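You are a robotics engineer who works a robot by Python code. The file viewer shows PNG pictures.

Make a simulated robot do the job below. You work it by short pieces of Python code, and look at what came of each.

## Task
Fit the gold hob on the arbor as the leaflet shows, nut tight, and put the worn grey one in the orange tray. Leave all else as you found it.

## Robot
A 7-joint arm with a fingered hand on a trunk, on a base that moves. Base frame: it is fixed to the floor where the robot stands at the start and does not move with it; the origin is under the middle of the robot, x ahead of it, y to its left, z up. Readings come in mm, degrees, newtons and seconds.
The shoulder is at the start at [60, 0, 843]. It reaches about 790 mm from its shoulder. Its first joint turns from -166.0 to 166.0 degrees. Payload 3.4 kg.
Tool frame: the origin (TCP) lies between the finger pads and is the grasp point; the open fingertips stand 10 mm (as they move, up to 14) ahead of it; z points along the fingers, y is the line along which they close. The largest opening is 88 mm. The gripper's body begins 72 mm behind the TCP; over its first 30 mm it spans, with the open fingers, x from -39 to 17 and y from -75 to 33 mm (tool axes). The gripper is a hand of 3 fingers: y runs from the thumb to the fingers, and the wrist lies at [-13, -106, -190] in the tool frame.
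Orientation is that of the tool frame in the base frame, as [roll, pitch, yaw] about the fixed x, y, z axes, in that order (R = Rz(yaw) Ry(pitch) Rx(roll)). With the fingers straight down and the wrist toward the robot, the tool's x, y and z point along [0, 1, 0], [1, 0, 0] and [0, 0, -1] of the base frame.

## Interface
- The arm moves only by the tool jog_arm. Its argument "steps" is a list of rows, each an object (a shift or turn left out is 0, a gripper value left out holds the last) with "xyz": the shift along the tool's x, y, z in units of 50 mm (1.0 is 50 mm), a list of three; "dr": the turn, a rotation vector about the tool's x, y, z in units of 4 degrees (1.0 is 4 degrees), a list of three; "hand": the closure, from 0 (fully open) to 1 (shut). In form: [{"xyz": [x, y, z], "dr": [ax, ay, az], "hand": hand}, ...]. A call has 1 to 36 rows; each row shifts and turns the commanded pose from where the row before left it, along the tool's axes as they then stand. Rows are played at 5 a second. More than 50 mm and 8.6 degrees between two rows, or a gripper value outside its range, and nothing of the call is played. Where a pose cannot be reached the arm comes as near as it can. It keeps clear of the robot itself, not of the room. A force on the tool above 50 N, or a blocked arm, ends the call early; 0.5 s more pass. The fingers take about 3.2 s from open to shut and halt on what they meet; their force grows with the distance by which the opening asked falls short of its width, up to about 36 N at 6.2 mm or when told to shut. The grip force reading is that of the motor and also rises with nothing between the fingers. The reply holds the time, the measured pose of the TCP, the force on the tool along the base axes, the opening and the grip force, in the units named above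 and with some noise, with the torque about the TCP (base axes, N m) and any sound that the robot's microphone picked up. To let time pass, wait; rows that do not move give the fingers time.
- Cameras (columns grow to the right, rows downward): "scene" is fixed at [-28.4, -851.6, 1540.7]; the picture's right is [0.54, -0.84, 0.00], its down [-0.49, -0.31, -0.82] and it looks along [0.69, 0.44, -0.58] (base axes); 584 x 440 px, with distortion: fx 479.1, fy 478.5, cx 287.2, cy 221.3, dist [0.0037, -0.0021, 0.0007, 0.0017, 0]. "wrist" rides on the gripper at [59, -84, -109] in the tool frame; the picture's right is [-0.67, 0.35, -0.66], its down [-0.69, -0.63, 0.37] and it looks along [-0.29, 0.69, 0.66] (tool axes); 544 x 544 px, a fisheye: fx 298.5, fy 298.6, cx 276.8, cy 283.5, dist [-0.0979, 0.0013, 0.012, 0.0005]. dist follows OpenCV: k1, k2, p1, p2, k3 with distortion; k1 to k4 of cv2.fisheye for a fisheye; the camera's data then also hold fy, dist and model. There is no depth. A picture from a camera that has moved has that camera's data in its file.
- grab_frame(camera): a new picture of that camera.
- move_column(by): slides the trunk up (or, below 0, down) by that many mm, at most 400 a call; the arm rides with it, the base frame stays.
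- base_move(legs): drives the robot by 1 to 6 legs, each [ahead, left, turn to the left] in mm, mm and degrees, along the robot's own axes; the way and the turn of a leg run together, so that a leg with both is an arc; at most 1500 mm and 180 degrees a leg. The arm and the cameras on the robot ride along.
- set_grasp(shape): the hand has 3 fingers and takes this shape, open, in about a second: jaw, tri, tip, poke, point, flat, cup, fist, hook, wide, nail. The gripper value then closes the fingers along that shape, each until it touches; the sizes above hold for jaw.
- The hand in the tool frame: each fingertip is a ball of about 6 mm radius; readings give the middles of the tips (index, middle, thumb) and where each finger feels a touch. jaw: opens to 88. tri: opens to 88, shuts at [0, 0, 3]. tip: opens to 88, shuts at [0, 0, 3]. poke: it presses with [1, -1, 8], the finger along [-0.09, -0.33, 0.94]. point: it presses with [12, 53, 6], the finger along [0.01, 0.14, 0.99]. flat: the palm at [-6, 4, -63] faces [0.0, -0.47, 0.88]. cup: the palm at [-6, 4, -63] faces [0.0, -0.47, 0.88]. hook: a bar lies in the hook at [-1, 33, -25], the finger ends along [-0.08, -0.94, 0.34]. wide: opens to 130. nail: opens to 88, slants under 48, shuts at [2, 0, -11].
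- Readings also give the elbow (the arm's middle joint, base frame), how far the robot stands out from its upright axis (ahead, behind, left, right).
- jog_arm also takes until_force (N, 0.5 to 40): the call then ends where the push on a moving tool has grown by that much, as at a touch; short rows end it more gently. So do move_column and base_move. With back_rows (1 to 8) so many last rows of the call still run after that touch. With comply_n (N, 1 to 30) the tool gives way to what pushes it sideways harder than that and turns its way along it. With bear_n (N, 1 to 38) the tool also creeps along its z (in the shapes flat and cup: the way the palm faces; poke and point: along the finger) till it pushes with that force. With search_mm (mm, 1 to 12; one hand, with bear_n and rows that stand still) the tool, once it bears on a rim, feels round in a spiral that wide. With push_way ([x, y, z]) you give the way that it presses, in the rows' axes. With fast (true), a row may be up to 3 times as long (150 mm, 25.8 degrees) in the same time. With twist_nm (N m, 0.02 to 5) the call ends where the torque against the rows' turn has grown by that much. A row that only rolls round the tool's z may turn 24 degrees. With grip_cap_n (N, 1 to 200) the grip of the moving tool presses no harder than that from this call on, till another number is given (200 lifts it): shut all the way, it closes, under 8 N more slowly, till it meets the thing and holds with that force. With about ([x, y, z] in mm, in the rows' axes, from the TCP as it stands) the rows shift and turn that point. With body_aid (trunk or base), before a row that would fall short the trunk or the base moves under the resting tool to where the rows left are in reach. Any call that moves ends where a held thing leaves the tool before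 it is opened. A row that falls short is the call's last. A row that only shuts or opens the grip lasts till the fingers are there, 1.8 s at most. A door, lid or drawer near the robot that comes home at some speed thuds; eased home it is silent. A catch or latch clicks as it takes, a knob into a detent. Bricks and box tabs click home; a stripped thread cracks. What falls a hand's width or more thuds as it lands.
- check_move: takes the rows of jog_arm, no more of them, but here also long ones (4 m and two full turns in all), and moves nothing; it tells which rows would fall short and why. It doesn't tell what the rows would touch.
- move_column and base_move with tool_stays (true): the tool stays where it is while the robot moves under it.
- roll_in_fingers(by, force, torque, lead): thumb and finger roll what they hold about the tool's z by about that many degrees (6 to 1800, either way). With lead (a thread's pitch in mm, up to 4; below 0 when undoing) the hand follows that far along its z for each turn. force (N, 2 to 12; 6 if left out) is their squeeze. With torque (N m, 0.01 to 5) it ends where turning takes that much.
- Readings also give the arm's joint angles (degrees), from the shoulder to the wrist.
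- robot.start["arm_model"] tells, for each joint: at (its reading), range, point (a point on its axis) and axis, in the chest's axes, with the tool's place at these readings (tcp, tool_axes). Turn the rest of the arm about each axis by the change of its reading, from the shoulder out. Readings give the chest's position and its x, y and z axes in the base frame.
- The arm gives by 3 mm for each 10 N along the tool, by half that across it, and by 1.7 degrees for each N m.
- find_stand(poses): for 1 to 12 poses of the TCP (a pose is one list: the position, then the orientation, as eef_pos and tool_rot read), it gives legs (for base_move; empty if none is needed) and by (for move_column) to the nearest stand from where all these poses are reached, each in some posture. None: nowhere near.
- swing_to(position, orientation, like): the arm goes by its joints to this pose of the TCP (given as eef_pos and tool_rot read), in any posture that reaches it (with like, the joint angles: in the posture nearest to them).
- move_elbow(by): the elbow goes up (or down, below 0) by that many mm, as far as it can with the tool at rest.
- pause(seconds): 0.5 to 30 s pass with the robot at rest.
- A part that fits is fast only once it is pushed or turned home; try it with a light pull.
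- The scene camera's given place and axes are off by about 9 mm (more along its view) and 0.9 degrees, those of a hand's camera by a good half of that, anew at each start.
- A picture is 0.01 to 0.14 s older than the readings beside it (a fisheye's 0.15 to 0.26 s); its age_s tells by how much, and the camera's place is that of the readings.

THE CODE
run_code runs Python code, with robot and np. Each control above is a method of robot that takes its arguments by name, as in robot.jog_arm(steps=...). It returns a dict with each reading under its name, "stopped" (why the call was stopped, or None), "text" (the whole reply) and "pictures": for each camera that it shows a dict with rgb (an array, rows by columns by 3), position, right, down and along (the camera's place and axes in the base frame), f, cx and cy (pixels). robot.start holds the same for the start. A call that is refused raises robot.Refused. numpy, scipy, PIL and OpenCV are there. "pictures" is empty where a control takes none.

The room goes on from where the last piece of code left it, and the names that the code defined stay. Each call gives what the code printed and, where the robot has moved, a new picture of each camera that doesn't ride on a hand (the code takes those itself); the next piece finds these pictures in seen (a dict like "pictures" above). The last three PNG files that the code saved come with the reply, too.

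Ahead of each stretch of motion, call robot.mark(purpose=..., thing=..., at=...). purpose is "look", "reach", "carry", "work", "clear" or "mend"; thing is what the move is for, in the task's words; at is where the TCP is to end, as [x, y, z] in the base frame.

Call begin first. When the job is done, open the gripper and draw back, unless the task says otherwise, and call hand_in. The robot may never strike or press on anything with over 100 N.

Request:
begin()

```text
The code runs in /workdir/runs/start0.
time: 0.0
eef_pos: [464.6, 7.5, 1130.1]
tool_rot: [180.0, 0.0, 90.0]
ft_force: [0.7, -0.1, 0.2]
ft_torque: [0.0, 0.03, 0.04]
grip_width: 87.5
finger_force: 0.1
shape: jaw
fingertips: [[5.4, 49.4, 2.4], [-8.3, 50.4, 2.5], [0.4, -50.3, 0.8]]
joint angles: [-1.0, 11.9, -3.5, 37.2, 2.0, 93.9, -1.3]
elbow: [146.4, -0.1, 1089.6]
trunk travel left (down, up): [-316.0, 274.0]
robot x, y, heading: [-0.9, -1.4, 0.1]
stands out: [529.0, 245.0, 237.0, 237.0]
chest position: [-0.3, 0.4, 843.1]
chest axes: [[1.0, 0.0, 0.0004], [0.0, 1.0, -0.0005], [-0.0004, 0.0005, 1.0]]
at 0 s; pictures: scene
```

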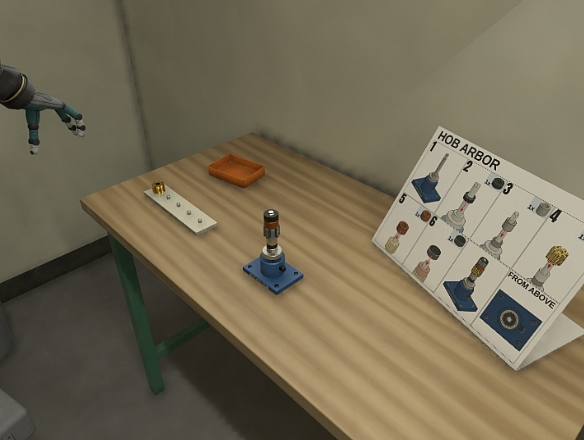

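```python
from PIL import Image
import cv2, json
print(robot.start.keys())
for k,v in robot.start.items():
    if k not in('pictures','text'): print(k,v)
p=robot.start['pictures']['scene']
print({k:v for k,v in p.items() if k!='rgb'})
def stack(cam,n=8):
    fr=[robot.grab_frame(camera=cam)['pictures'][cam] for i in range(n)]
    q=dict(fr[-1]); q['rgb']=np.mean([f['rgb'].astype(float) for f in fr],0)
    return q
def save(rgb,name,box=None,s=1):
    a=np.clip(rgb,0,255).astype(np.float32)
    if box: a=a[box[1]:box[3],box[0]:box[2]]
    a=cv2.resize(a,None,fx=s,fy=s,interpolation=cv2.INTER_CUBIC)
    Image.fromarray(np.clip(a,0,255).astype(np.uint8)).save(name)
S0=stack('scene',10)
save(S0['rgb'],'leaf.png',(364,115,584,375),4)
save(S0['rgb'],'work.png',(130,140,330,305),5)
W0=stack('wrist',3)
print({k:v for k,v in W0.items() if k!='rgb'})
save(W0['rgb'],'w0.png',None,2)
```

```text
dict_keys(['stopped', 'text', 'time', 'eef_pos', 'tool_rot', 'ft_force', 'ft_torque', 'grip_width', 'finger_force', 'shape', 'fingertips', 'joint angles', 'elbow', 'trunk travel left (down, up)', 'robot x, y, heading', 'stands out', 'chest position', 'chest axes', 'pictures', 'arm_model'])
stopped None
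time 0.0
eef_pos [464.6, 7.5, 1130.1]
tool_rot [180.0, 0.0, 90.0]
ft_force [0.7, -0.1, 0.2]
ft_torque [0.0, 0.03, 0.04]
grip_width 87.5
finger_force 0.1
shape jaw
fingertips [[5.4, 49.4, 2.4], [-8.3, 50.4, 2.5], [0.4, -50.3, 0.8]]
joint angles [-1.0, 11.9, -3.5, 37.2, 2.0, 93.9, -1.3]
elbow [146.4, -0.1, 1089.6]
trunk travel left (down, up) [-316.0, 274.0]
robot x, y, heading [-0.9, -1.4, 0.1]
stands out [529.0, 245.0, 237.0, 237.0]
chest position [-0.3, 0.4, 843.1]
chest axes [[1.0, 0.0, 0.0004], [0.0, 1.0, -0.0005], [-0.0004, 0.0005, 1.0]]
arm_model {'at': [-1.04, 11.94, -3.47, 37.18, 2.0, 93.91, -1.31], 'range': [[-164.0, 164.0], [-84.0, 118.0], [-147.0, 147.0], [2.0, 147.0], [-164.0, 164.0], [-115.0, 115.0], [-172.0, 172.0]], 'point': [[60.3, -0.4, -153.2], [60.3, -0.4, 0.3], [76.5, -0.2, 76.8], [147.7, -1.1, 248.0], [200.5, -2.1, 338.9], [360.1, -7.1, 477.2], [402.2, -7.0, 421.2]], 'axis': [[-0.0004, 0.0005, -1.0], [-0.0181, 0.9998, 0.0005], [0.2072, 0.0032, 0.9783], [0.0411, 0.9991, -0.012], [0.7557, -0.0233, 0.6545], [0.0183, 0.9997, 0.0143], [0.6015, 0.0004, -0.7989]], 'slides': [False, False, False, False, False, False, False], 'tcp': [465.9, 5.7, 287.3], 'tool_axes': [[0.0, 1.0, 0.0005], [1.0, 0.0, -0.0004], [-0.0004, 0.0005, -1.0]]}
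{'position': array([ -28.4, -851.6, 1540.7]), 'right': array([ 0.5376, -0.8432,  0.    ]), 'down': array([-0.4852, -0.3093, -0.8179]), 'along': array([ 0.6897,  0.4397, -0.5754]), 'f': 479.1, 'cx': 287.2, 'cy': 221.3, 'fy': 478.5, 'dist': array([ 0.0037, -0.0021,  0.0007,  0.0017,  0.    ]), 'model': 'radial', 'age_s': 0.058}
{'position': array([ 381.7,   66.2, 1238.8]), 'right': array([ 0.3492, -0.6684,  0.6568]), 'down': array([-0.6284, -0.687 , -0.365 ]), 'along': array([ 0.6952, -0.2852, -0.6598]), 'f': 298.5, 'cx': 276.8, 'cy': 283.5, 'fy': 298.6, 'dist': array([-0.0979,  0.0013,  0.012 ,  0.0005]), 'model': 'fisheye', 'age_s': 0.168}
at 0 s; pictures: leaf.png, work.png, w0.png
```

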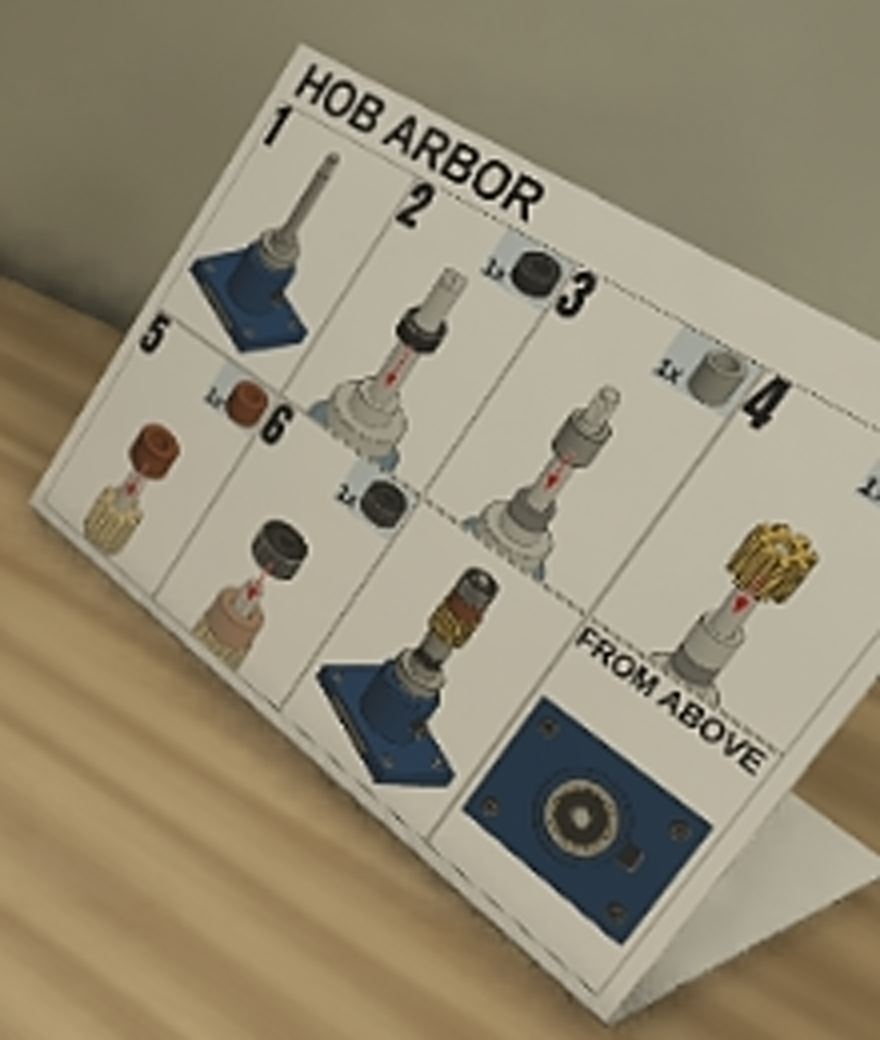

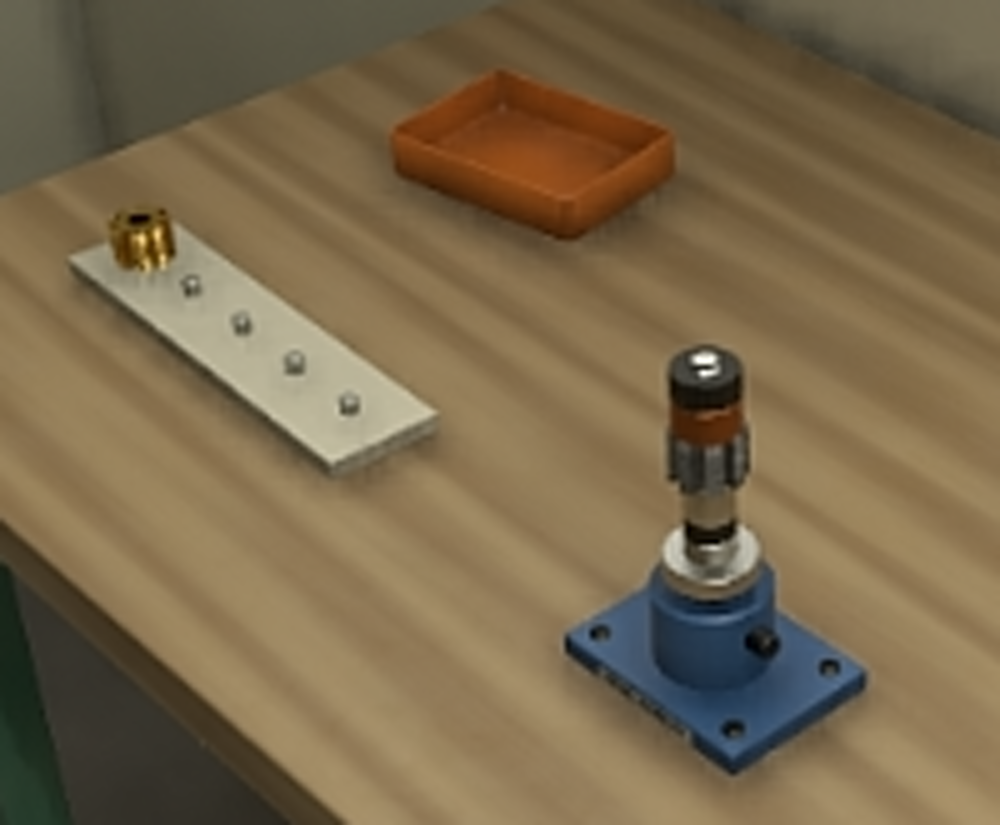

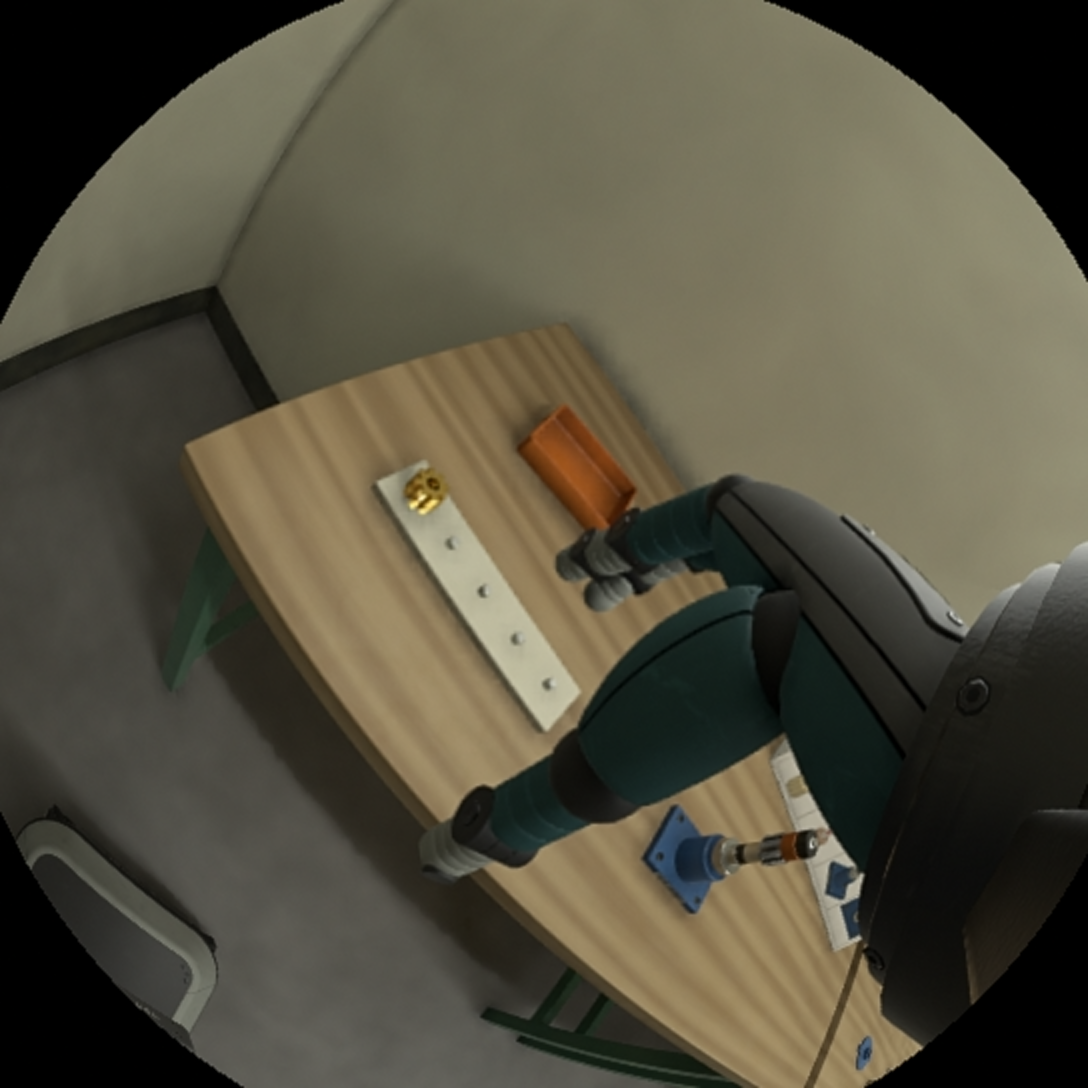

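```python
S0=stack('scene',24); W0=stack('wrist',16)
save(S0['rgb'],'a.png',(235,200,315,300),10)
save(W0['rgb'],'b.png',(310,385,420,470),10)
save(W0['rgb'],'c.png',(175,195,325,375),6)
```

```text
at 0 s; pictures: a.png, b.png, c.png
```

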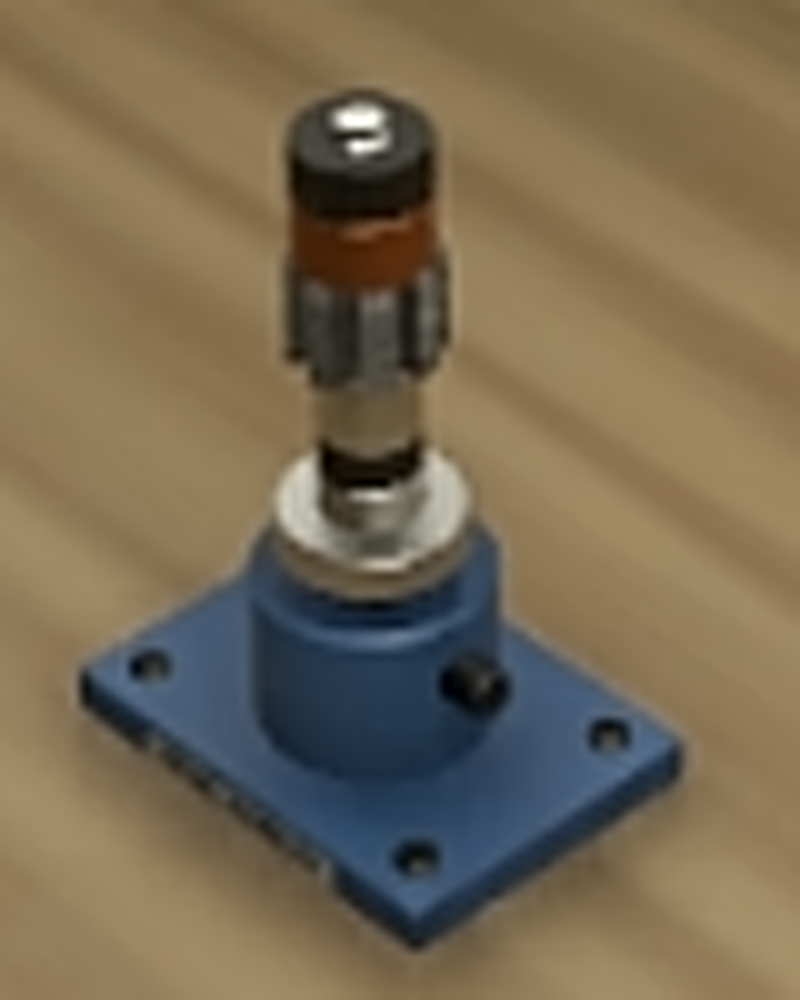

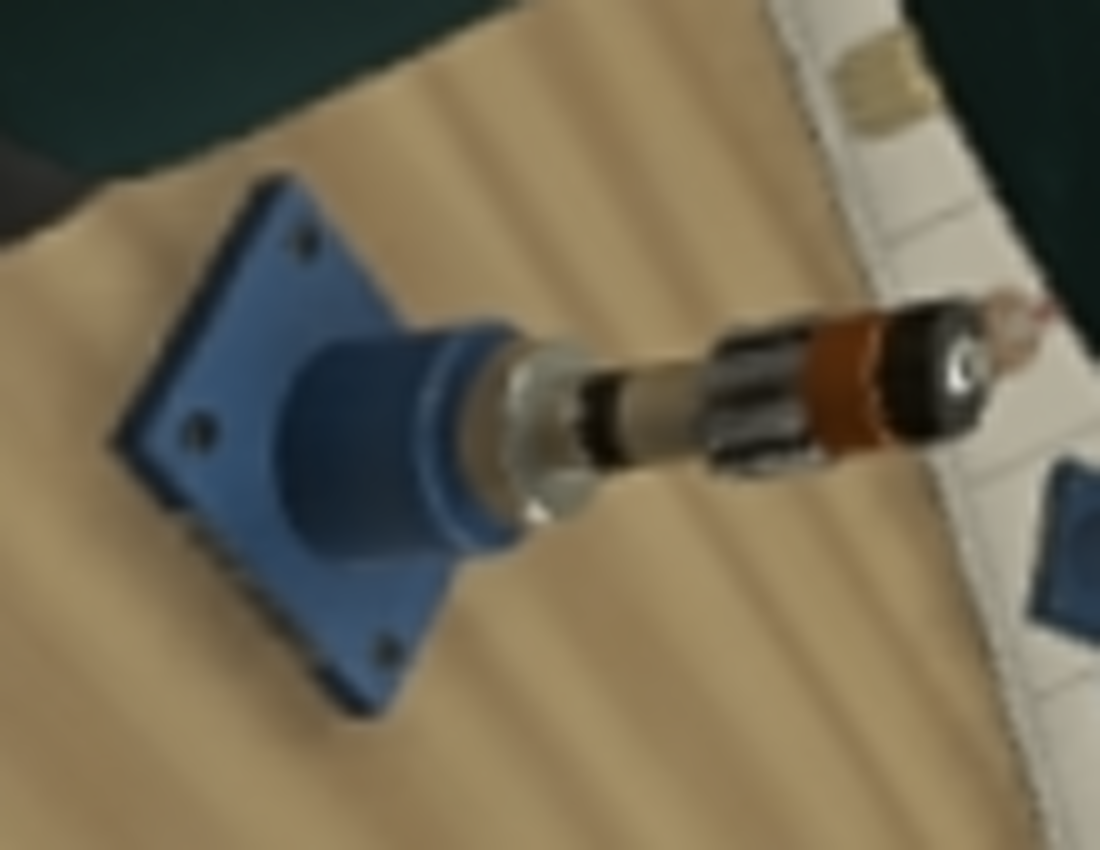

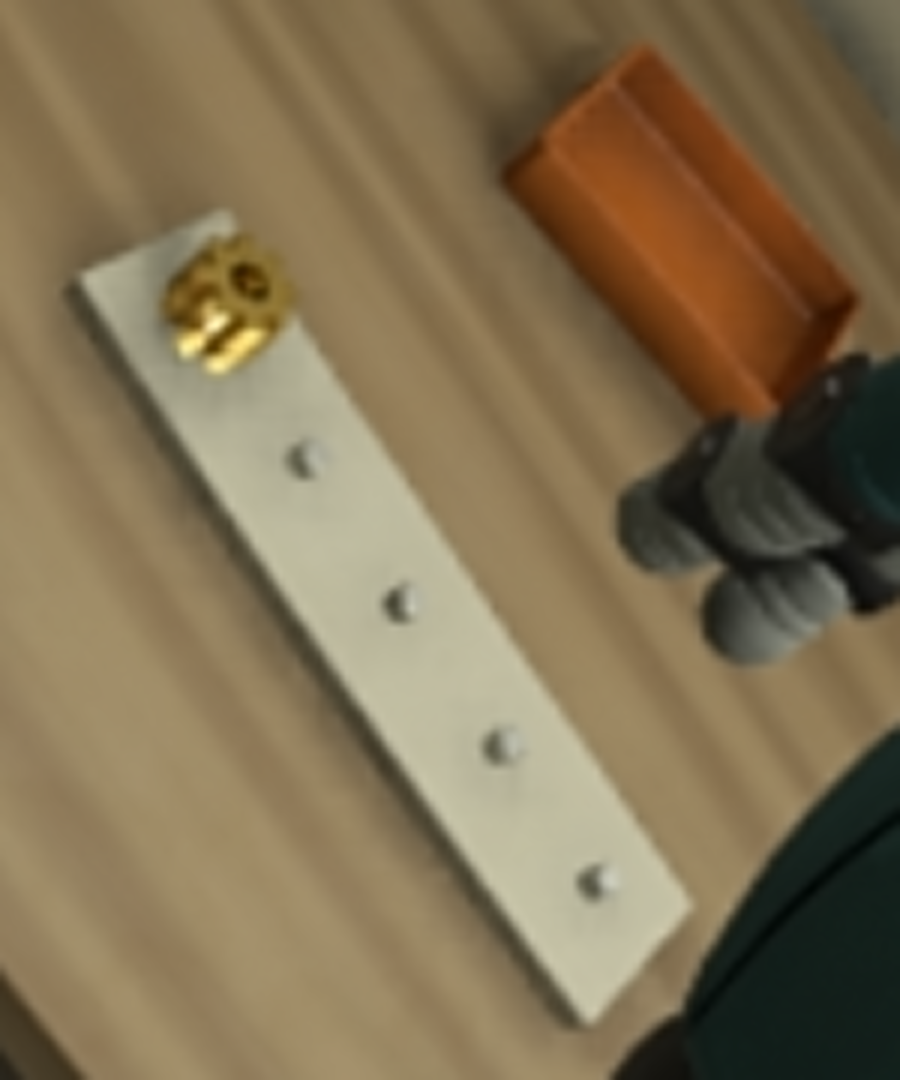

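```python
from scipy.spatial.transform import Rotation as Rot
from scipy.optimize import least_squares
np.set_printoptions(precision=2,suppress=True,linewidth=150)
def KK(c): return np.array([[c['f'],0,c['cx']],[0,c['fy'],c['cy']],[0,0,1.]])
def RC(c):
    M=np.array([c['right'],c['down'],c['along']]).T
    u,s,vt=np.linalg.svd(M); return u@vt
def ray(c,uv):
    p=np.array(uv,float).reshape(1,1,2)
    if c['model']=='fisheye': n=cv2.fisheye.undistortPoints(p,KK(c),np.array(c['dist'],float)).ravel()
    else: n=cv2.undistortPoints(p,KK(c),np.array(c['dist'],float)).ravel()
    d=RC(c)@np.array([n[0],n[1],1]); return d/np.linalg.norm(d)
def proj(c,P):
    P=np.atleast_2d(np.array(P,float)); q=(P-c['position'])@RC(c)
    if c['model']=='fisheye':
        r=np.hypot(q[:,0],q[:,1]); th=np.arctan2(r,q[:,2]); k=c['dist']
        td=th*(1+k[0]*th**2+k[1]*th**4+k[2]*th**6+k[3]*th**8)
        return np.c_[c['cx']+c['f']*td*q[:,0]/r,c['cy']+c['fy']*td*q[:,1]/r]
    return cv2.projectPoints(q.reshape(-1,1,3),np.zeros(3),np.zeros(3),KK(c),np.array(c['dist'],float))[0].reshape(-1,2)
def tri(obs):
    A=np.zeros((3,3));b=np.zeros(3)
    for c,uv in obs:
        d=ray(c,uv);M=np.eye(3)-np.outer(d,d);A+=M;b+=M@c['position']
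    P=np.linalg.solve(A,b)
    return P,[round(float(np.linalg.norm(np.cross(P-c['position'],ray(c,uv)))),1) for c,uv in obs]
def onz(c,uv,z):
    d=ray(c,uv); return c['position']+d*(z-c['position'][2])/d[2]
def un(X,Y,x0,y0,s): return (x0+(X+.5)/s-.5,y0+(Y+.5)/s-.5)
sa=lambda X,Y:un(X,Y,235,200,10); sw=lambda X,Y:un(X,Y,130,140,5)
wb=lambda X,Y:un(X,Y,310,385,10); wc=lambda X,Y:un(X,Y,175,195,6); w2=lambda X,Y:un(X,Y,0,0,2)
pts0={'top':(sa(360,117),wb(972,362)),
'h1':(sa(149,666),wb(199,431)),'h2':(sa(416,859),wb(387,652)),
'p1':(sw(349,401),wc(603,880)),'p2':(sw(294,359),wc(508,744)),'p3':(sw(242,320),wc(406,601)),'p4':(sw(191,282),wc(311,456)),
'gold':(sw(140,218),wc(250,281)),
's1':(sw(333,464),wc(592,1023)),'s2':(sw(439,412),wc(692,905)),'s3':(sw(69,258),wc(80,277)),
't1':(sw(391,130),wc(548,140)),'t2':(sw(501,70),wc(647,44)),'t3':(sw(674,133),wc(858,297)),
'tab':((80.5,199),w2(186,446)),'tab2':((254,132),w2(567,323))}
for k,(a,b) in pts0.items(): print(k,*tri([(S0,a),(W0,b)]))
print(robot.start['text'])
```

```text
top [ 620.27 -398.18 1007.56] [1.2, 1.2]
h1 [ 602.55 -351.18  856.81] [0.2, 0.2]
h2 [ 582.23 -434.75  856.97] [0.3, 0.3]
p1 [ 673.12 -146.82  862.57] [0.0, 0.0]
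p2 [685.63 -99.35 863.25] [0.1, 0.1]
p3 [698.82 -51.09 862.38] [0.5, 0.5]
p4 [710.89  -3.7  863.65] [0.2, 0.2]
gold [724.78  43.84 881.2 ] [0.1, 0.1]
s1 [ 636.56 -167.86  855.36] [0.4, 0.4]
s2 [ 696.08 -183.84  855.33] [0.9, 0.9]
s3 [701.68  79.04 856.88] [0.6, 0.6]
t1 [881.75   1.82 874.25] [1.1, 1.1]
t2 [976.66  -4.1  872.88] [1.8, 1.8]
t3 [ 969.6  -136.44  871.7 ] [1.7, 1.7]
tab [598.37 215.18 840.94] [1.1, 1.1]
tab2 [1201.05   69.01  838.34] [2.6, 2.6]
time: 0.0
eef_pos: [464.6, 7.5, 1130.1]
tool_rot: [180.0, 0.0, 90.0]
ft_force: [0.7, -0.1, 0.2]
ft_torque: [0.0, 0.03, 0.04]
grip_width: 87.5
finger_force: 0.1
shape: jaw
fingertips: [[5.4, 49.4, 2.4], [-8.3, 50.4, 2.5], [0.4, -50.3, 0.8]]
joint angles: [-1.0, 11.9, -3.5, 37.2, 2.0, 93.9, -1.3]
elbow: [146.4, -0.1, 1089.6]
trunk travel left (down, up): [-316.0, 274.0]
robot x, y, heading: [-0.9, -1.4, 0.1]
stands out: [529.0, 245.0, 237.0, 237.0]
chest position: [-0.3, 0.4, 843.1]
chest axes: [[1.0, 0.0, 0.0004], [0.0, 1.0, -0.0005], [-0.0004, 0.0005, 1.0]]
at 0 s; pictures: none, as the robot has not moved
```

```python
AM=robot.start['arm_model']
q0=np.array(AM['at']);rng=np.array(AM['range']);PT=np.array(AM['point']);AX=np.array(AM['axis']);AX/=np.linalg.norm(AX,axis=1)[:,None]
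def fk(q):
    R=np.eye(3);t=np.zeros(3);js=[]
    for i in range(7):
        js.append(R@PT[i]+t)
        Ri=Rot.from_rotvec(AX[i]*np.radians(q[i]-q0[i])).as_matrix()
        t=t+R@(PT[i]-Ri@PT[i]);R=R@Ri
    return R@np.array(AM['tcp'])+t,R@np.array(AM['tool_axes']).T,np.array(js)
def RT(yaw): return Rot.from_euler('xyz',[180,0,yaw],degrees=True).as_matrix()
def ik(P,R,stand,qi):
    x,y,h,z=stand;Rc=Rot.from_euler('z',h,degrees=True).as_matrix()
    Pl=Rc.T@(np.array(P)-[x,y,z]);Rl=Rc.T@R
    def f(q):
        p,r,_=fk(q);return np.r_[p-Pl,300*Rot.from_matrix(r.T@Rl).as_rotvec(),0.005*(q-qi)]
    s=least_squares(f,np.clip(qi,rng[:,0]+.1,rng[:,1]-.1),bounds=(rng[:,0],rng[:,1]))
    return s.x,np.linalg.norm(s.fun[:6])
for stand in [(190,-150,-14,1000),(190,-150,-14,1080),(200,-200,-14,1040)]:
    print(stand)
    for nm,P,yaws in [('arb',(620,-398,995),(10,30,55,80,100)),('arbup',(620,-398,1060),(55,76)),('p1',(673,-147,865),(76,90)),('gold',(725,44,870),(76,100)),('tray',(915,-67,865),(76,95))]:
        for yw in yaws:
            q,e=ik(P,RT(yw),stand,np.array([0,20,0,60,0,60,0.]));print(' ',nm,yw,q.round(0),round(e,1))
print(robot.find_stand(poses=[[620,-398,995,180,0,55],[620,-398,1060,180,0,55],[673,-147,865,180,0,80],[725,44,870,180,0,95],[915,-67,865,180,0,95]]))
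save(W0['rgb'],'a.png',(0,340,544,544),2)
save(S0['rgb']*1.6,'b.png',(0,180,400,440),2.5)
```

```text
(190, -150, -14, 1000)
  arb 10 [ -2.   6.  -9. 104. -37.  56.  76.] 0.0
  arb 30 [  5.   1.  -7. 109. -30.  42.  52.] 0.0
  arb 55 [ 10.  -1. -10. 112.  -2.  33.   3.] 0.0
  arb 80 [ 16.   2. -11. 108.  29.  41. -48.] 0.0
  arb 100 [ 24.   8.  -7. 100.  39.  54. -73.] 0.0
  arbup 55 [ 10.  -3.  -9. 102.  -2.  44.   3.] 0.0
  arbup 76 [ 12.  -0. -13.  99.  20.  49. -34.] 0.0
  p1 76 [-34.  10. -15. 126. -45.  13.  61.] 0.0
  p1 90 [-14.   9.   1. 126.  -6.   8.   6.] 0.0
  gold 76 [-57.  30. -16.  95. -34.  33.  71.] 0.0
  gold 100 [-47.  26.  -9. 101. -18.  18.  31.] 0.0
  tray 76 [-27.  74.  -9.  20.  -9.  53.  30.] 0.0
  tray 95 [-21.  69.   1.  29.  -3.  45.   4.] 0.0
(190, -150, -14, 1080)
  arb 10 [-10.  12. -18. 112. -41.  43.  86.] 0.0
  arb 30 [ -3.   7. -16. 118. -39.  29.  64.] 0.0
  arb 55 [ 10.   6. -10. 120.  -0.  18.   2.] 0.0
  arb 80 [ 24.   9.  -2. 116.  41.  29. -62.] 0.0
  arb 100 [ 31.  14.   1. 108.  45.  43. -84.] 0.0
  arbup 55 [ 10.  -0. -10. 113.  -2.  30.   3.] 0.0
  arbup 76 [ 15.   2. -11. 110.  27.  36. -43.] 0.0
  p1 76 [  16.   29.   37.  126. -109.   26.  115.] 0.0
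  p1 90 [-16.  23.  -1. 127.   3.  -7.  -2.] 0.0
  gold 76 [-75.  47. -39.  97.  -4.  19.  56.] 0.0
  gold 100 [-56.  38. -20. 102.   2.   6.  18.] 0.0
  tray 76 [-28.  79. -11.  25.  -9.  43.  34.] 0.0
  tray 95 [-22.  75.   0.  32.  -3.  36.   5.] 0.0
(200, -200, -14, 1040)
  arb 10 [ -3.   3.  -3. 114. -43.  54.  89.] 0.0
  arb 30 [  5.  -2.   0. 121. -39.  39.  68.] 0.0
  arb 55 [  9.  -6.  -3. 124. -13.  25.  19.] 0.0
  arb 80 [  7.  -3. -13. 121.  28.  30. -45.] 0.0
  arb 100 [ 15.   2. -10. 115.  42.  44. -75.] 0.0
  arbup 55 [  9. -10.  -3. 116. -10.  38.  15.] 0.0
  arbup 76 [  5.  -8. -13. 114.  15.  40. -27.] 0.0
  p1 76 [-33.  16.  -4. 127. -76.  16. 100.] 0.0
  p1 90 [-50.  17. -27. 128.   5.   0.   7.] 0.0
  gold 76 [-70.  41. -26.  90. -25.  31.  73.] 0.0
  gold 100 [-63.  36. -21.  97. -11.  15.  35.] 0.0
  tray 76 [-32.  78. -11.  21. -11.  51.  38.] 0.0
  tray 95 [-27.  70.  -2.  34.  -6.  40.  11.] 0.0
{'stopped': None, 'text': 'legs: [[300.0, -75.0, 0.0]]\nby: 100.0', 'legs': [[300.0, -75.0, 0.0]], 'by': 100.0, 'pictures': {}}
at 0 s; pictures: scene, a.png, b.png
```

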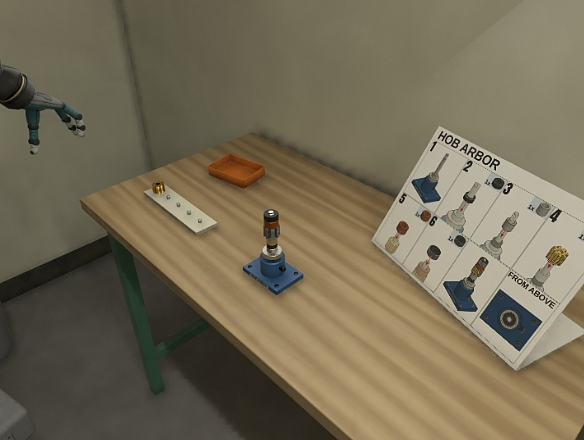

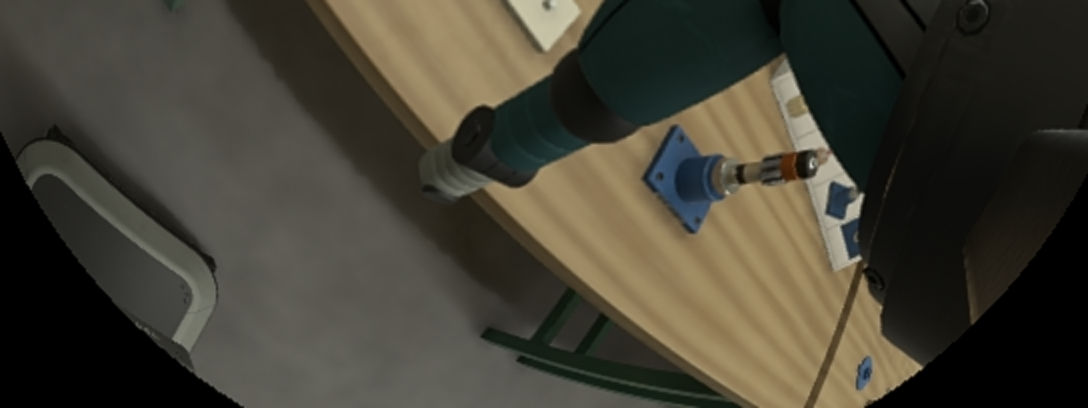

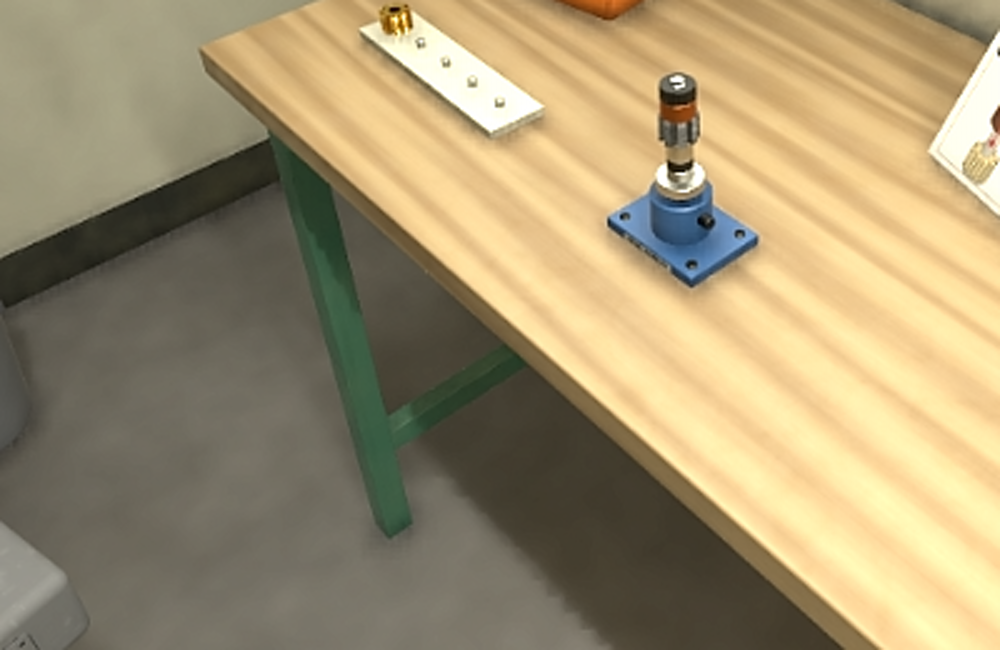

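```python
print('legs',onz(W0,(243,507),0),onz(W0,(86,345),0),onz(S0,(158,392),0))
def show(r,extra=()):
    for k in ('stopped','time','eef_pos','tool_rot','ft_force','ft_torque','grip_width','finger_force','fingertips')+tuple(extra):
        if k in r: print(k,r[k],end='; ')
    print()
robot.mark(purpose='reach',thing='nut on the arbor',at=[685,-133,1130])
r=robot.base_move(legs=[[220,-140,0]]);print(r['text'])
if r['stopped'] is None:
    r=robot.move_column(by=90,tool_stays=True);print(r['text'])
def snap(n=8):
    rs=[robot.grab_frame(camera='wrist') for i in range(n)]
    fr=[x['pictures']['wrist'] for x in rs]
    q=dict(fr[-1]); q['rgb']=np.mean([f['rgb'].astype(float) for f in fr],0)
    for k in ('position','right','down','along'): q[k]=np.mean([f[k] for f in fr],0)
    q['reply']={k:v for k,v in rs[-1].items() if k!='pictures'}
    q['psd']=np.std([f['position'] for f in fr],0)
    return q
W1=snap(12);print(W1['reply'],W1['psd']);save(W1['rgb'],'w.png',None,2)
```

```text
legs [ 376.07 -900.61    0.  ] [621.35 139.8    0.  ] [631.91 138.32   0.  ]
time: 1.9
eef_pos: [680.6, -132.1, 1129.5]
tool_rot: [179.9, 0.1, 89.9]
ft_force: [-1.0, 0.7, -0.3]
ft_torque: [-0.01, -0.02, 0.0]
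grip_width: 87.8
finger_force: 0.0
shape: jaw
fingertips: [[5.4, 49.4, 2.4], [-8.3, 50.4, 2.5], [0.4, -50.3, 0.8]]
joint angles: [-1.0, 11.9, -3.5, 37.3, 2.0, 93.8, -1.4]
elbow: [362.4, -139.1, 1089.9]
trunk travel left (down, up): [-316.0, 274.0]
robot x, y, heading: [216.8, -135.3, -0.3]
stands out: [528.0, 265.0, 280.0, 280.0]
chest position: [214.7, -137.5, 842.7]
chest axes: [[1.0, -0.0013, 0.0009], [0.0013, 1.0, -0.0008], [-0.0009, 0.0008, 1.0]]
time: 3.8
eef_pos: [680.8, -132.4, 1129.0]
tool_rot: [179.9, 0.1, 89.9]
ft_force: [0.1, -0.7, -0.1]
ft_torque: [0.02, -0.01, -0.03]
grip_width: 87.8
finger_force: 0.0
shape: jaw
fingertips: [[5.4, 49.4, 2.4], [-8.3, 50.4, 2.5], [0.4, -50.3, 0.8]]
joint angles: [-2.1, -4.7, -3.1, 77.4, 0.3, 70.2, -1.0]
elbow: [284.9, -139.1, 1194.1]
trunk travel left (down, up): [-406.0, 184.0]
robot x, y, heading: [216.6, -135.2, -0.3]
stands out: [529.0, 265.0, 280.0, 280.0]
chest position: [214.9, -137.4, 931.9]
chest axes: [[1.0, -0.0013, 0.0005], [0.0013, 1.0, -0.0005], [-0.0005, 0.0005, 1.0]]
{'stopped': None, 'text': 'taken', 'taken': ''} [0. 0. 0.]
at 4 s; pictures: scene, w.png
```

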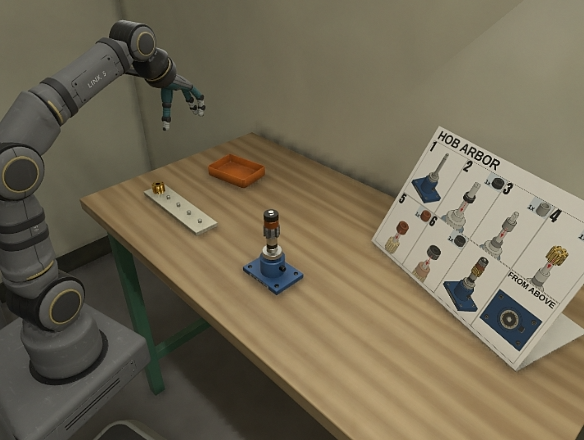

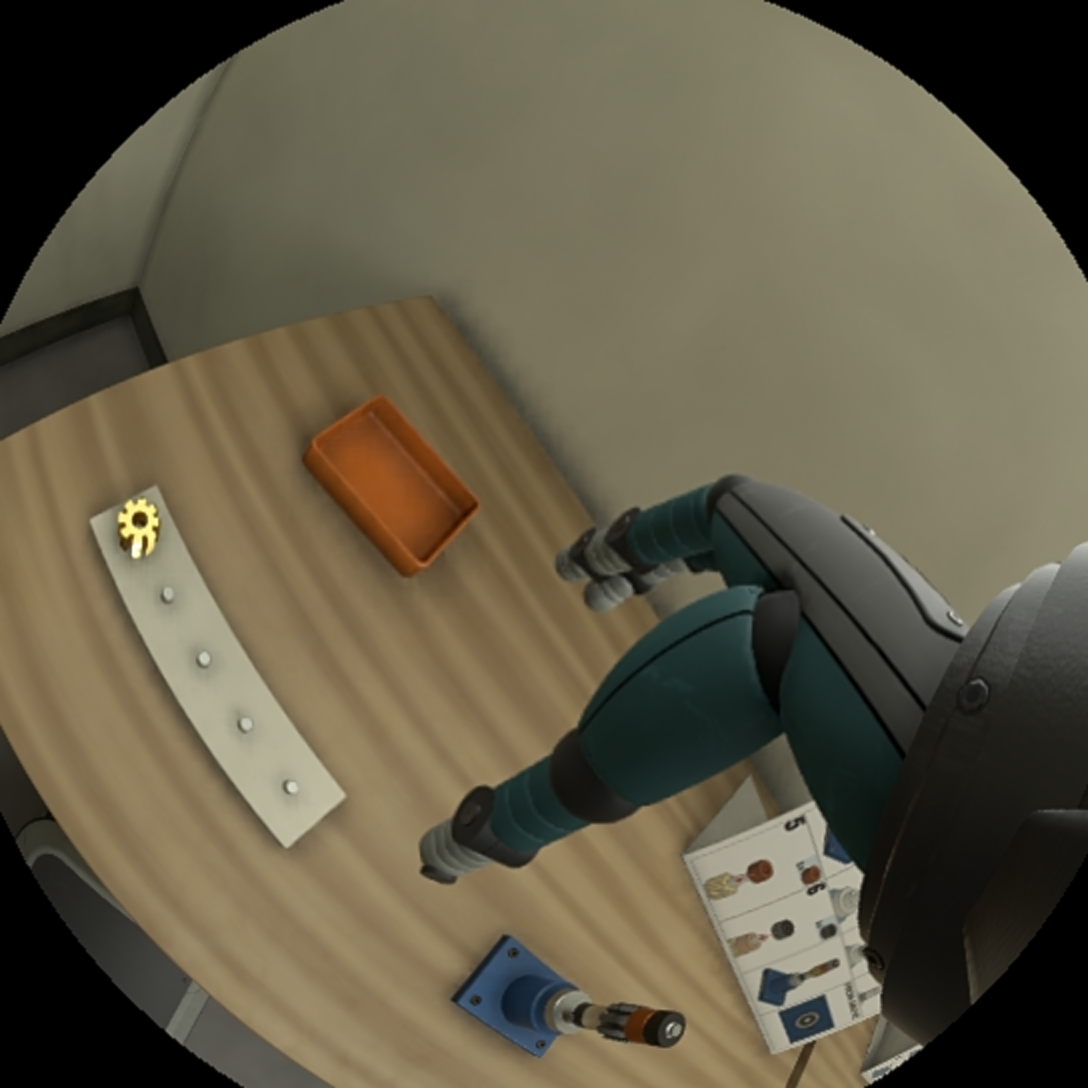

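```python
last=r
save(W1['rgb'],'a.png',(40,235,110,310),14)
save(W1['rgb'],'b.png',(70,310,180,430),9)
save(W1['rgb'],'c.png',(220,460,350,535),9)
```

```text
at 4 s; pictures: a.png, b.png, c.png
```

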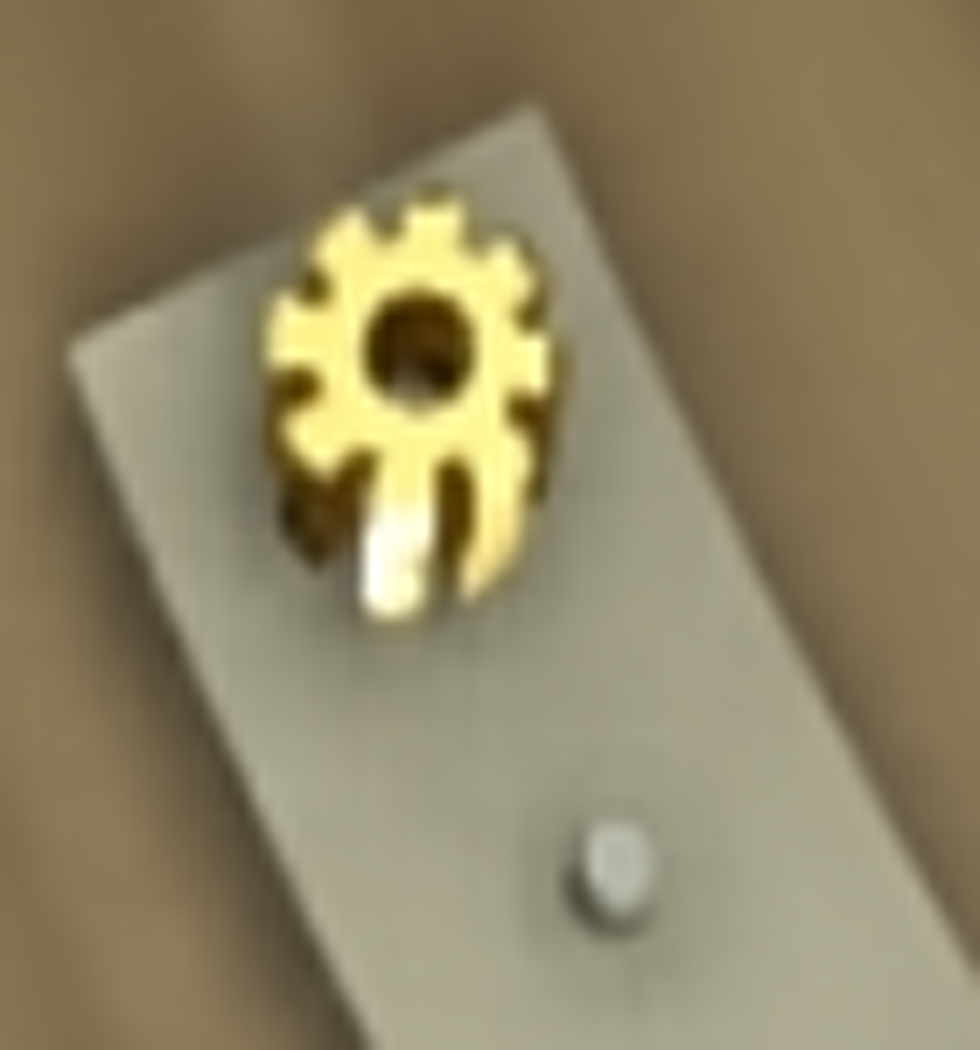

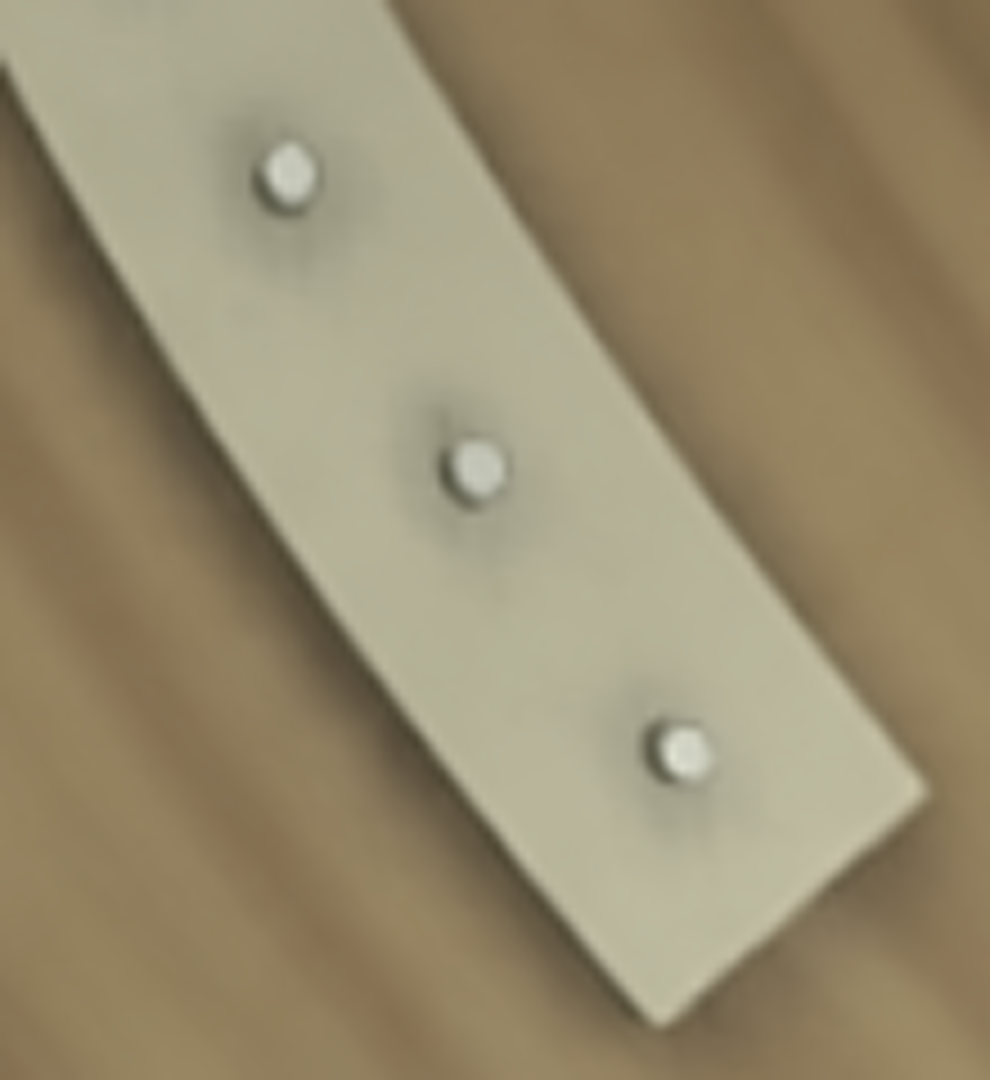

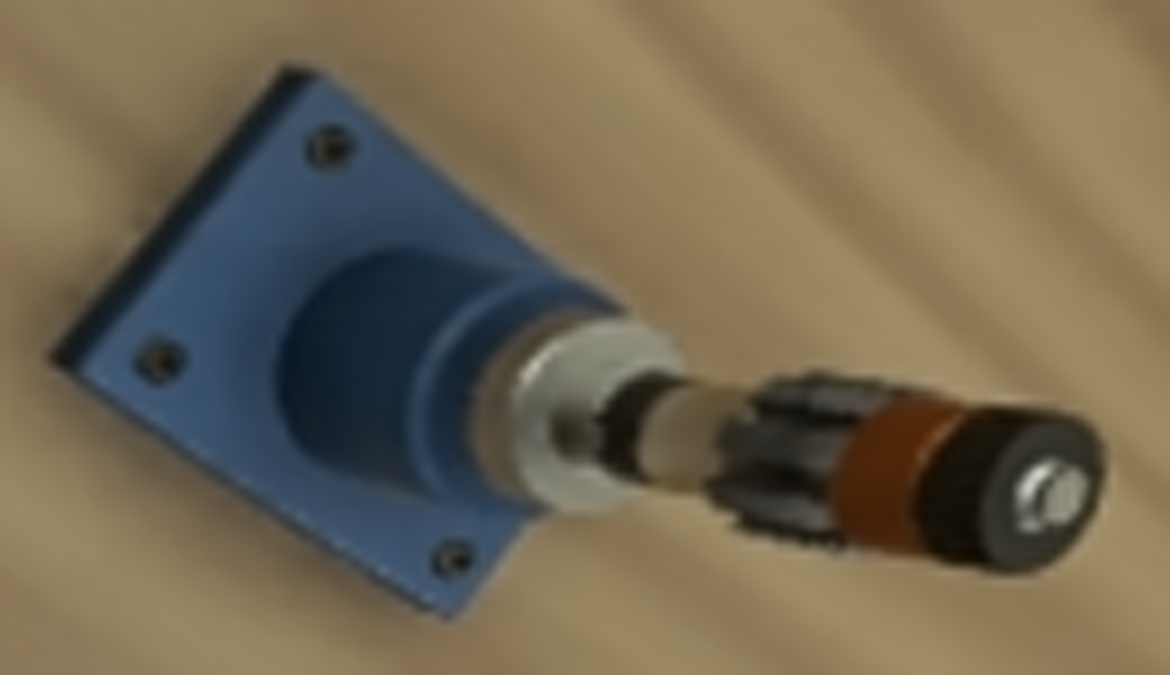

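```python
a1=lambda X,Y:un(X,Y,40,235,14); b1=lambda X,Y:un(X,Y,70,310,9); c1=lambda X,Y:un(X,Y,220,460,9)
OBS={k:{'S':a,'W0':b} for k,(a,b) in pts0.items() if k not in('tab','tab2')}
for k,v in {'top':c1(1066,494),'h1':c1(159,361),'h2':c1(452,558),'p1':b1(686,750),'p2':b1(478,466),'p3':b1(290,172),'p4':a1(617,862),'gold':a1(418,349),'s1':b1(661,1031),'s2':b1(932,792),'s3':a1(66,349)}.items(): OBS[k]['W1']=v
OBS['h3']={'W0':wb(305,241),'W1':c1(330,147)}
OBS['s4']={'W0':wc(229,209),'W1':a1(537,101)}
CAM={'S':S0,'W0':W0,'W1':W1}
for k,o in OBS.items(): print(k,*tri([(CAM[c],uv) for c,uv in o.items()]))
def pose(r): return np.array(r['eef_pos'],float),Rot.from_euler('xyz',r['tool_rot'],degrees=True).as_matrix()
from scipy.interpolate import PchipInterpolator
def rows_to(P0,R0,wps,R1,step=35,hand=None,n=None,ease=True,rspan=(0,1)):
    W=np.array([P0]+list(wps),float);d=np.r_[0,np.cumsum(np.linalg.norm(np.diff(W,axis=0),axis=1)+1e-6)]
    sp=PchipInterpolator(d/d[-1],W);rv=Rot.from_matrix(R0.T@R1).as_rotvec()
    if n is None: n=max(1,int(np.ceil(max(d[-1]/step,np.degrees(np.linalg.norm(rv))/7/(rspan[1]-rspan[0]))*(1.4 if ease else 1))))
    u=np.linspace(0,1,n+1)
    if ease: u=0.3*u+0.7*(3*u**2-2*u**3)
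    rows=[];Pp,Rp=P0,R0
    for s in u[1:]:
        P=sp(s);R=R0@Rot.from_rotvec(rv*np.clip((s-rspan[0])/(rspan[1]-rspan[0]),0,1)).as_matrix()
        row={'xyz':[float(x) for x in Rp.T@(P-Pp)/50],'dr':[float(x) for x in np.degrees(Rot.from_matrix(Rp.T@R).as_rotvec())/4]}
        if hand is not None: row['hand']=float(hand)
        rows.append(row);Pp,Rp=P,R
    return rows
LOG=[]
def go(wps,yaw,step=35,hand=None,n=None,ease=True,rspan=(0,1),frm=None,**kw):
    global last,CMD
    P0,R0=frm if frm is not None else pose(last)
    wps=np.atleast_2d(np.array(wps,float));R1=RT(yaw) if np.isscalar(yaw) else yaw
    last=robot.jog_arm(steps=rows_to(P0,R0,wps,R1,step,hand,n,ease,rspan),**kw)
    CMD=(wps[-1].copy(),R1);LOG.append(last)
    return last
def hw(w): return 1-w/88
robot.mark(purpose='reach',thing='nut on the arbor',at=[620,-398,1050])
last=robot.set_grasp(shape='tip');show(last)
r=go([[630,-350,1090],[620,-398,1050]],53,hand=hw(52));print(r['text'],r['pictures'].keys())
W2=snap(12);W2['r']=r;save(W2['rgb'],'w.png',None,2)
S2=stack('scene',12);save(S2['rgb'],'s.png',(215,130,335,260),8)
```

```text
top [ 620.55 -399.03 1008.42] [0.7, 2.2, 2.0]
h1 [ 602.72 -352.01  857.36] [0.6, 1.1, 1.6]
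h2 [ 582.45 -435.21  857.28] [0.3, 0.8, 1.0]
p1 [ 674.34 -148.03  862.49] [1.7, 1.2, 2.7]
p2 [ 687.33 -100.23  862.75] [1.8, 1.2, 2.7]
p3 [700.78 -52.03 861.65] [1.9, 1.6, 3.0]
p4 [713.46  -4.26 862.44] [2.2, 1.4, 3.1]
gold [727.07  43.38 879.99] [2.1, 1.0, 2.7]
s1 [ 636.84 -168.85  855.59] [1.2, 0.8, 1.7]
s2 [ 696.49 -184.95  855.69] [0.9, 1.8, 2.0]
s3 [704.44  79.32 855.08] [2.4, 0.5, 2.5]
t1 [881.75   1.82 874.25] [1.1, 1.1]
t2 [976.66  -4.1  872.88] [1.8, 1.8]
t3 [ 969.6  -136.44  871.7 ] [1.7, 1.7]
h3 [ 658.32 -369.14  853.66] [0.6, 0.6]
s4 [768.49  62.4  851.43] [0.4, 0.4]
stopped None; time 4.7; eef_pos [680.8, -132.2, 1129.4]; tool_rot [180.0, 0.1, 89.9]; ft_force [-0.6, -0.2, 0.1]; ft_torque [0.03, 0.0, -0.01]; grip_width 87.8; finger_force 0.0; fingertips [[0.4, 48.9, 2.7], [-7.1, -2.7, -38.1], [0.4, -50.3, 0.8]]; 
time: 8.3
eef_pos: [620.0, -397.3, 1050.3]
tool_rot: [179.9, -0.3, 53.2]
ft_force: [0.3, 0.5, 0.3]
ft_torque: [-0.01, 0.01, 0.01]
grip_width: 53.1
finger_force: 0.0
shape: tip
fingertips: [[1.0, 32.5, 4.3], [-7.9, -2.2, -39.1], [-0.4, -33.5, 2.5]]
joint angles: [15.3, -4.0, -22.5, 91.7, -0.5, 55.0, -1.4]
elbow: [285.3, -154.9, 1192.5]
joints allow a turn about the tool's z of: [100.0, -90.0]
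trunk travel left (down, up): [-406.0, 184.0]
robot x, y, heading: [216.7, -135.2, -0.3]
stands out: [449.0, 265.0, 280.0, 295.0]
chest position: [214.9, -137.6, 931.8]
chest axes: [[1.0, -0.0013, 0.0005], [0.0013, 1.0, -0.0002], [-0.0005, 0.0002, 1.0]] dict_keys([])
at 8 s; pictures: scene, w.png, s.png
```

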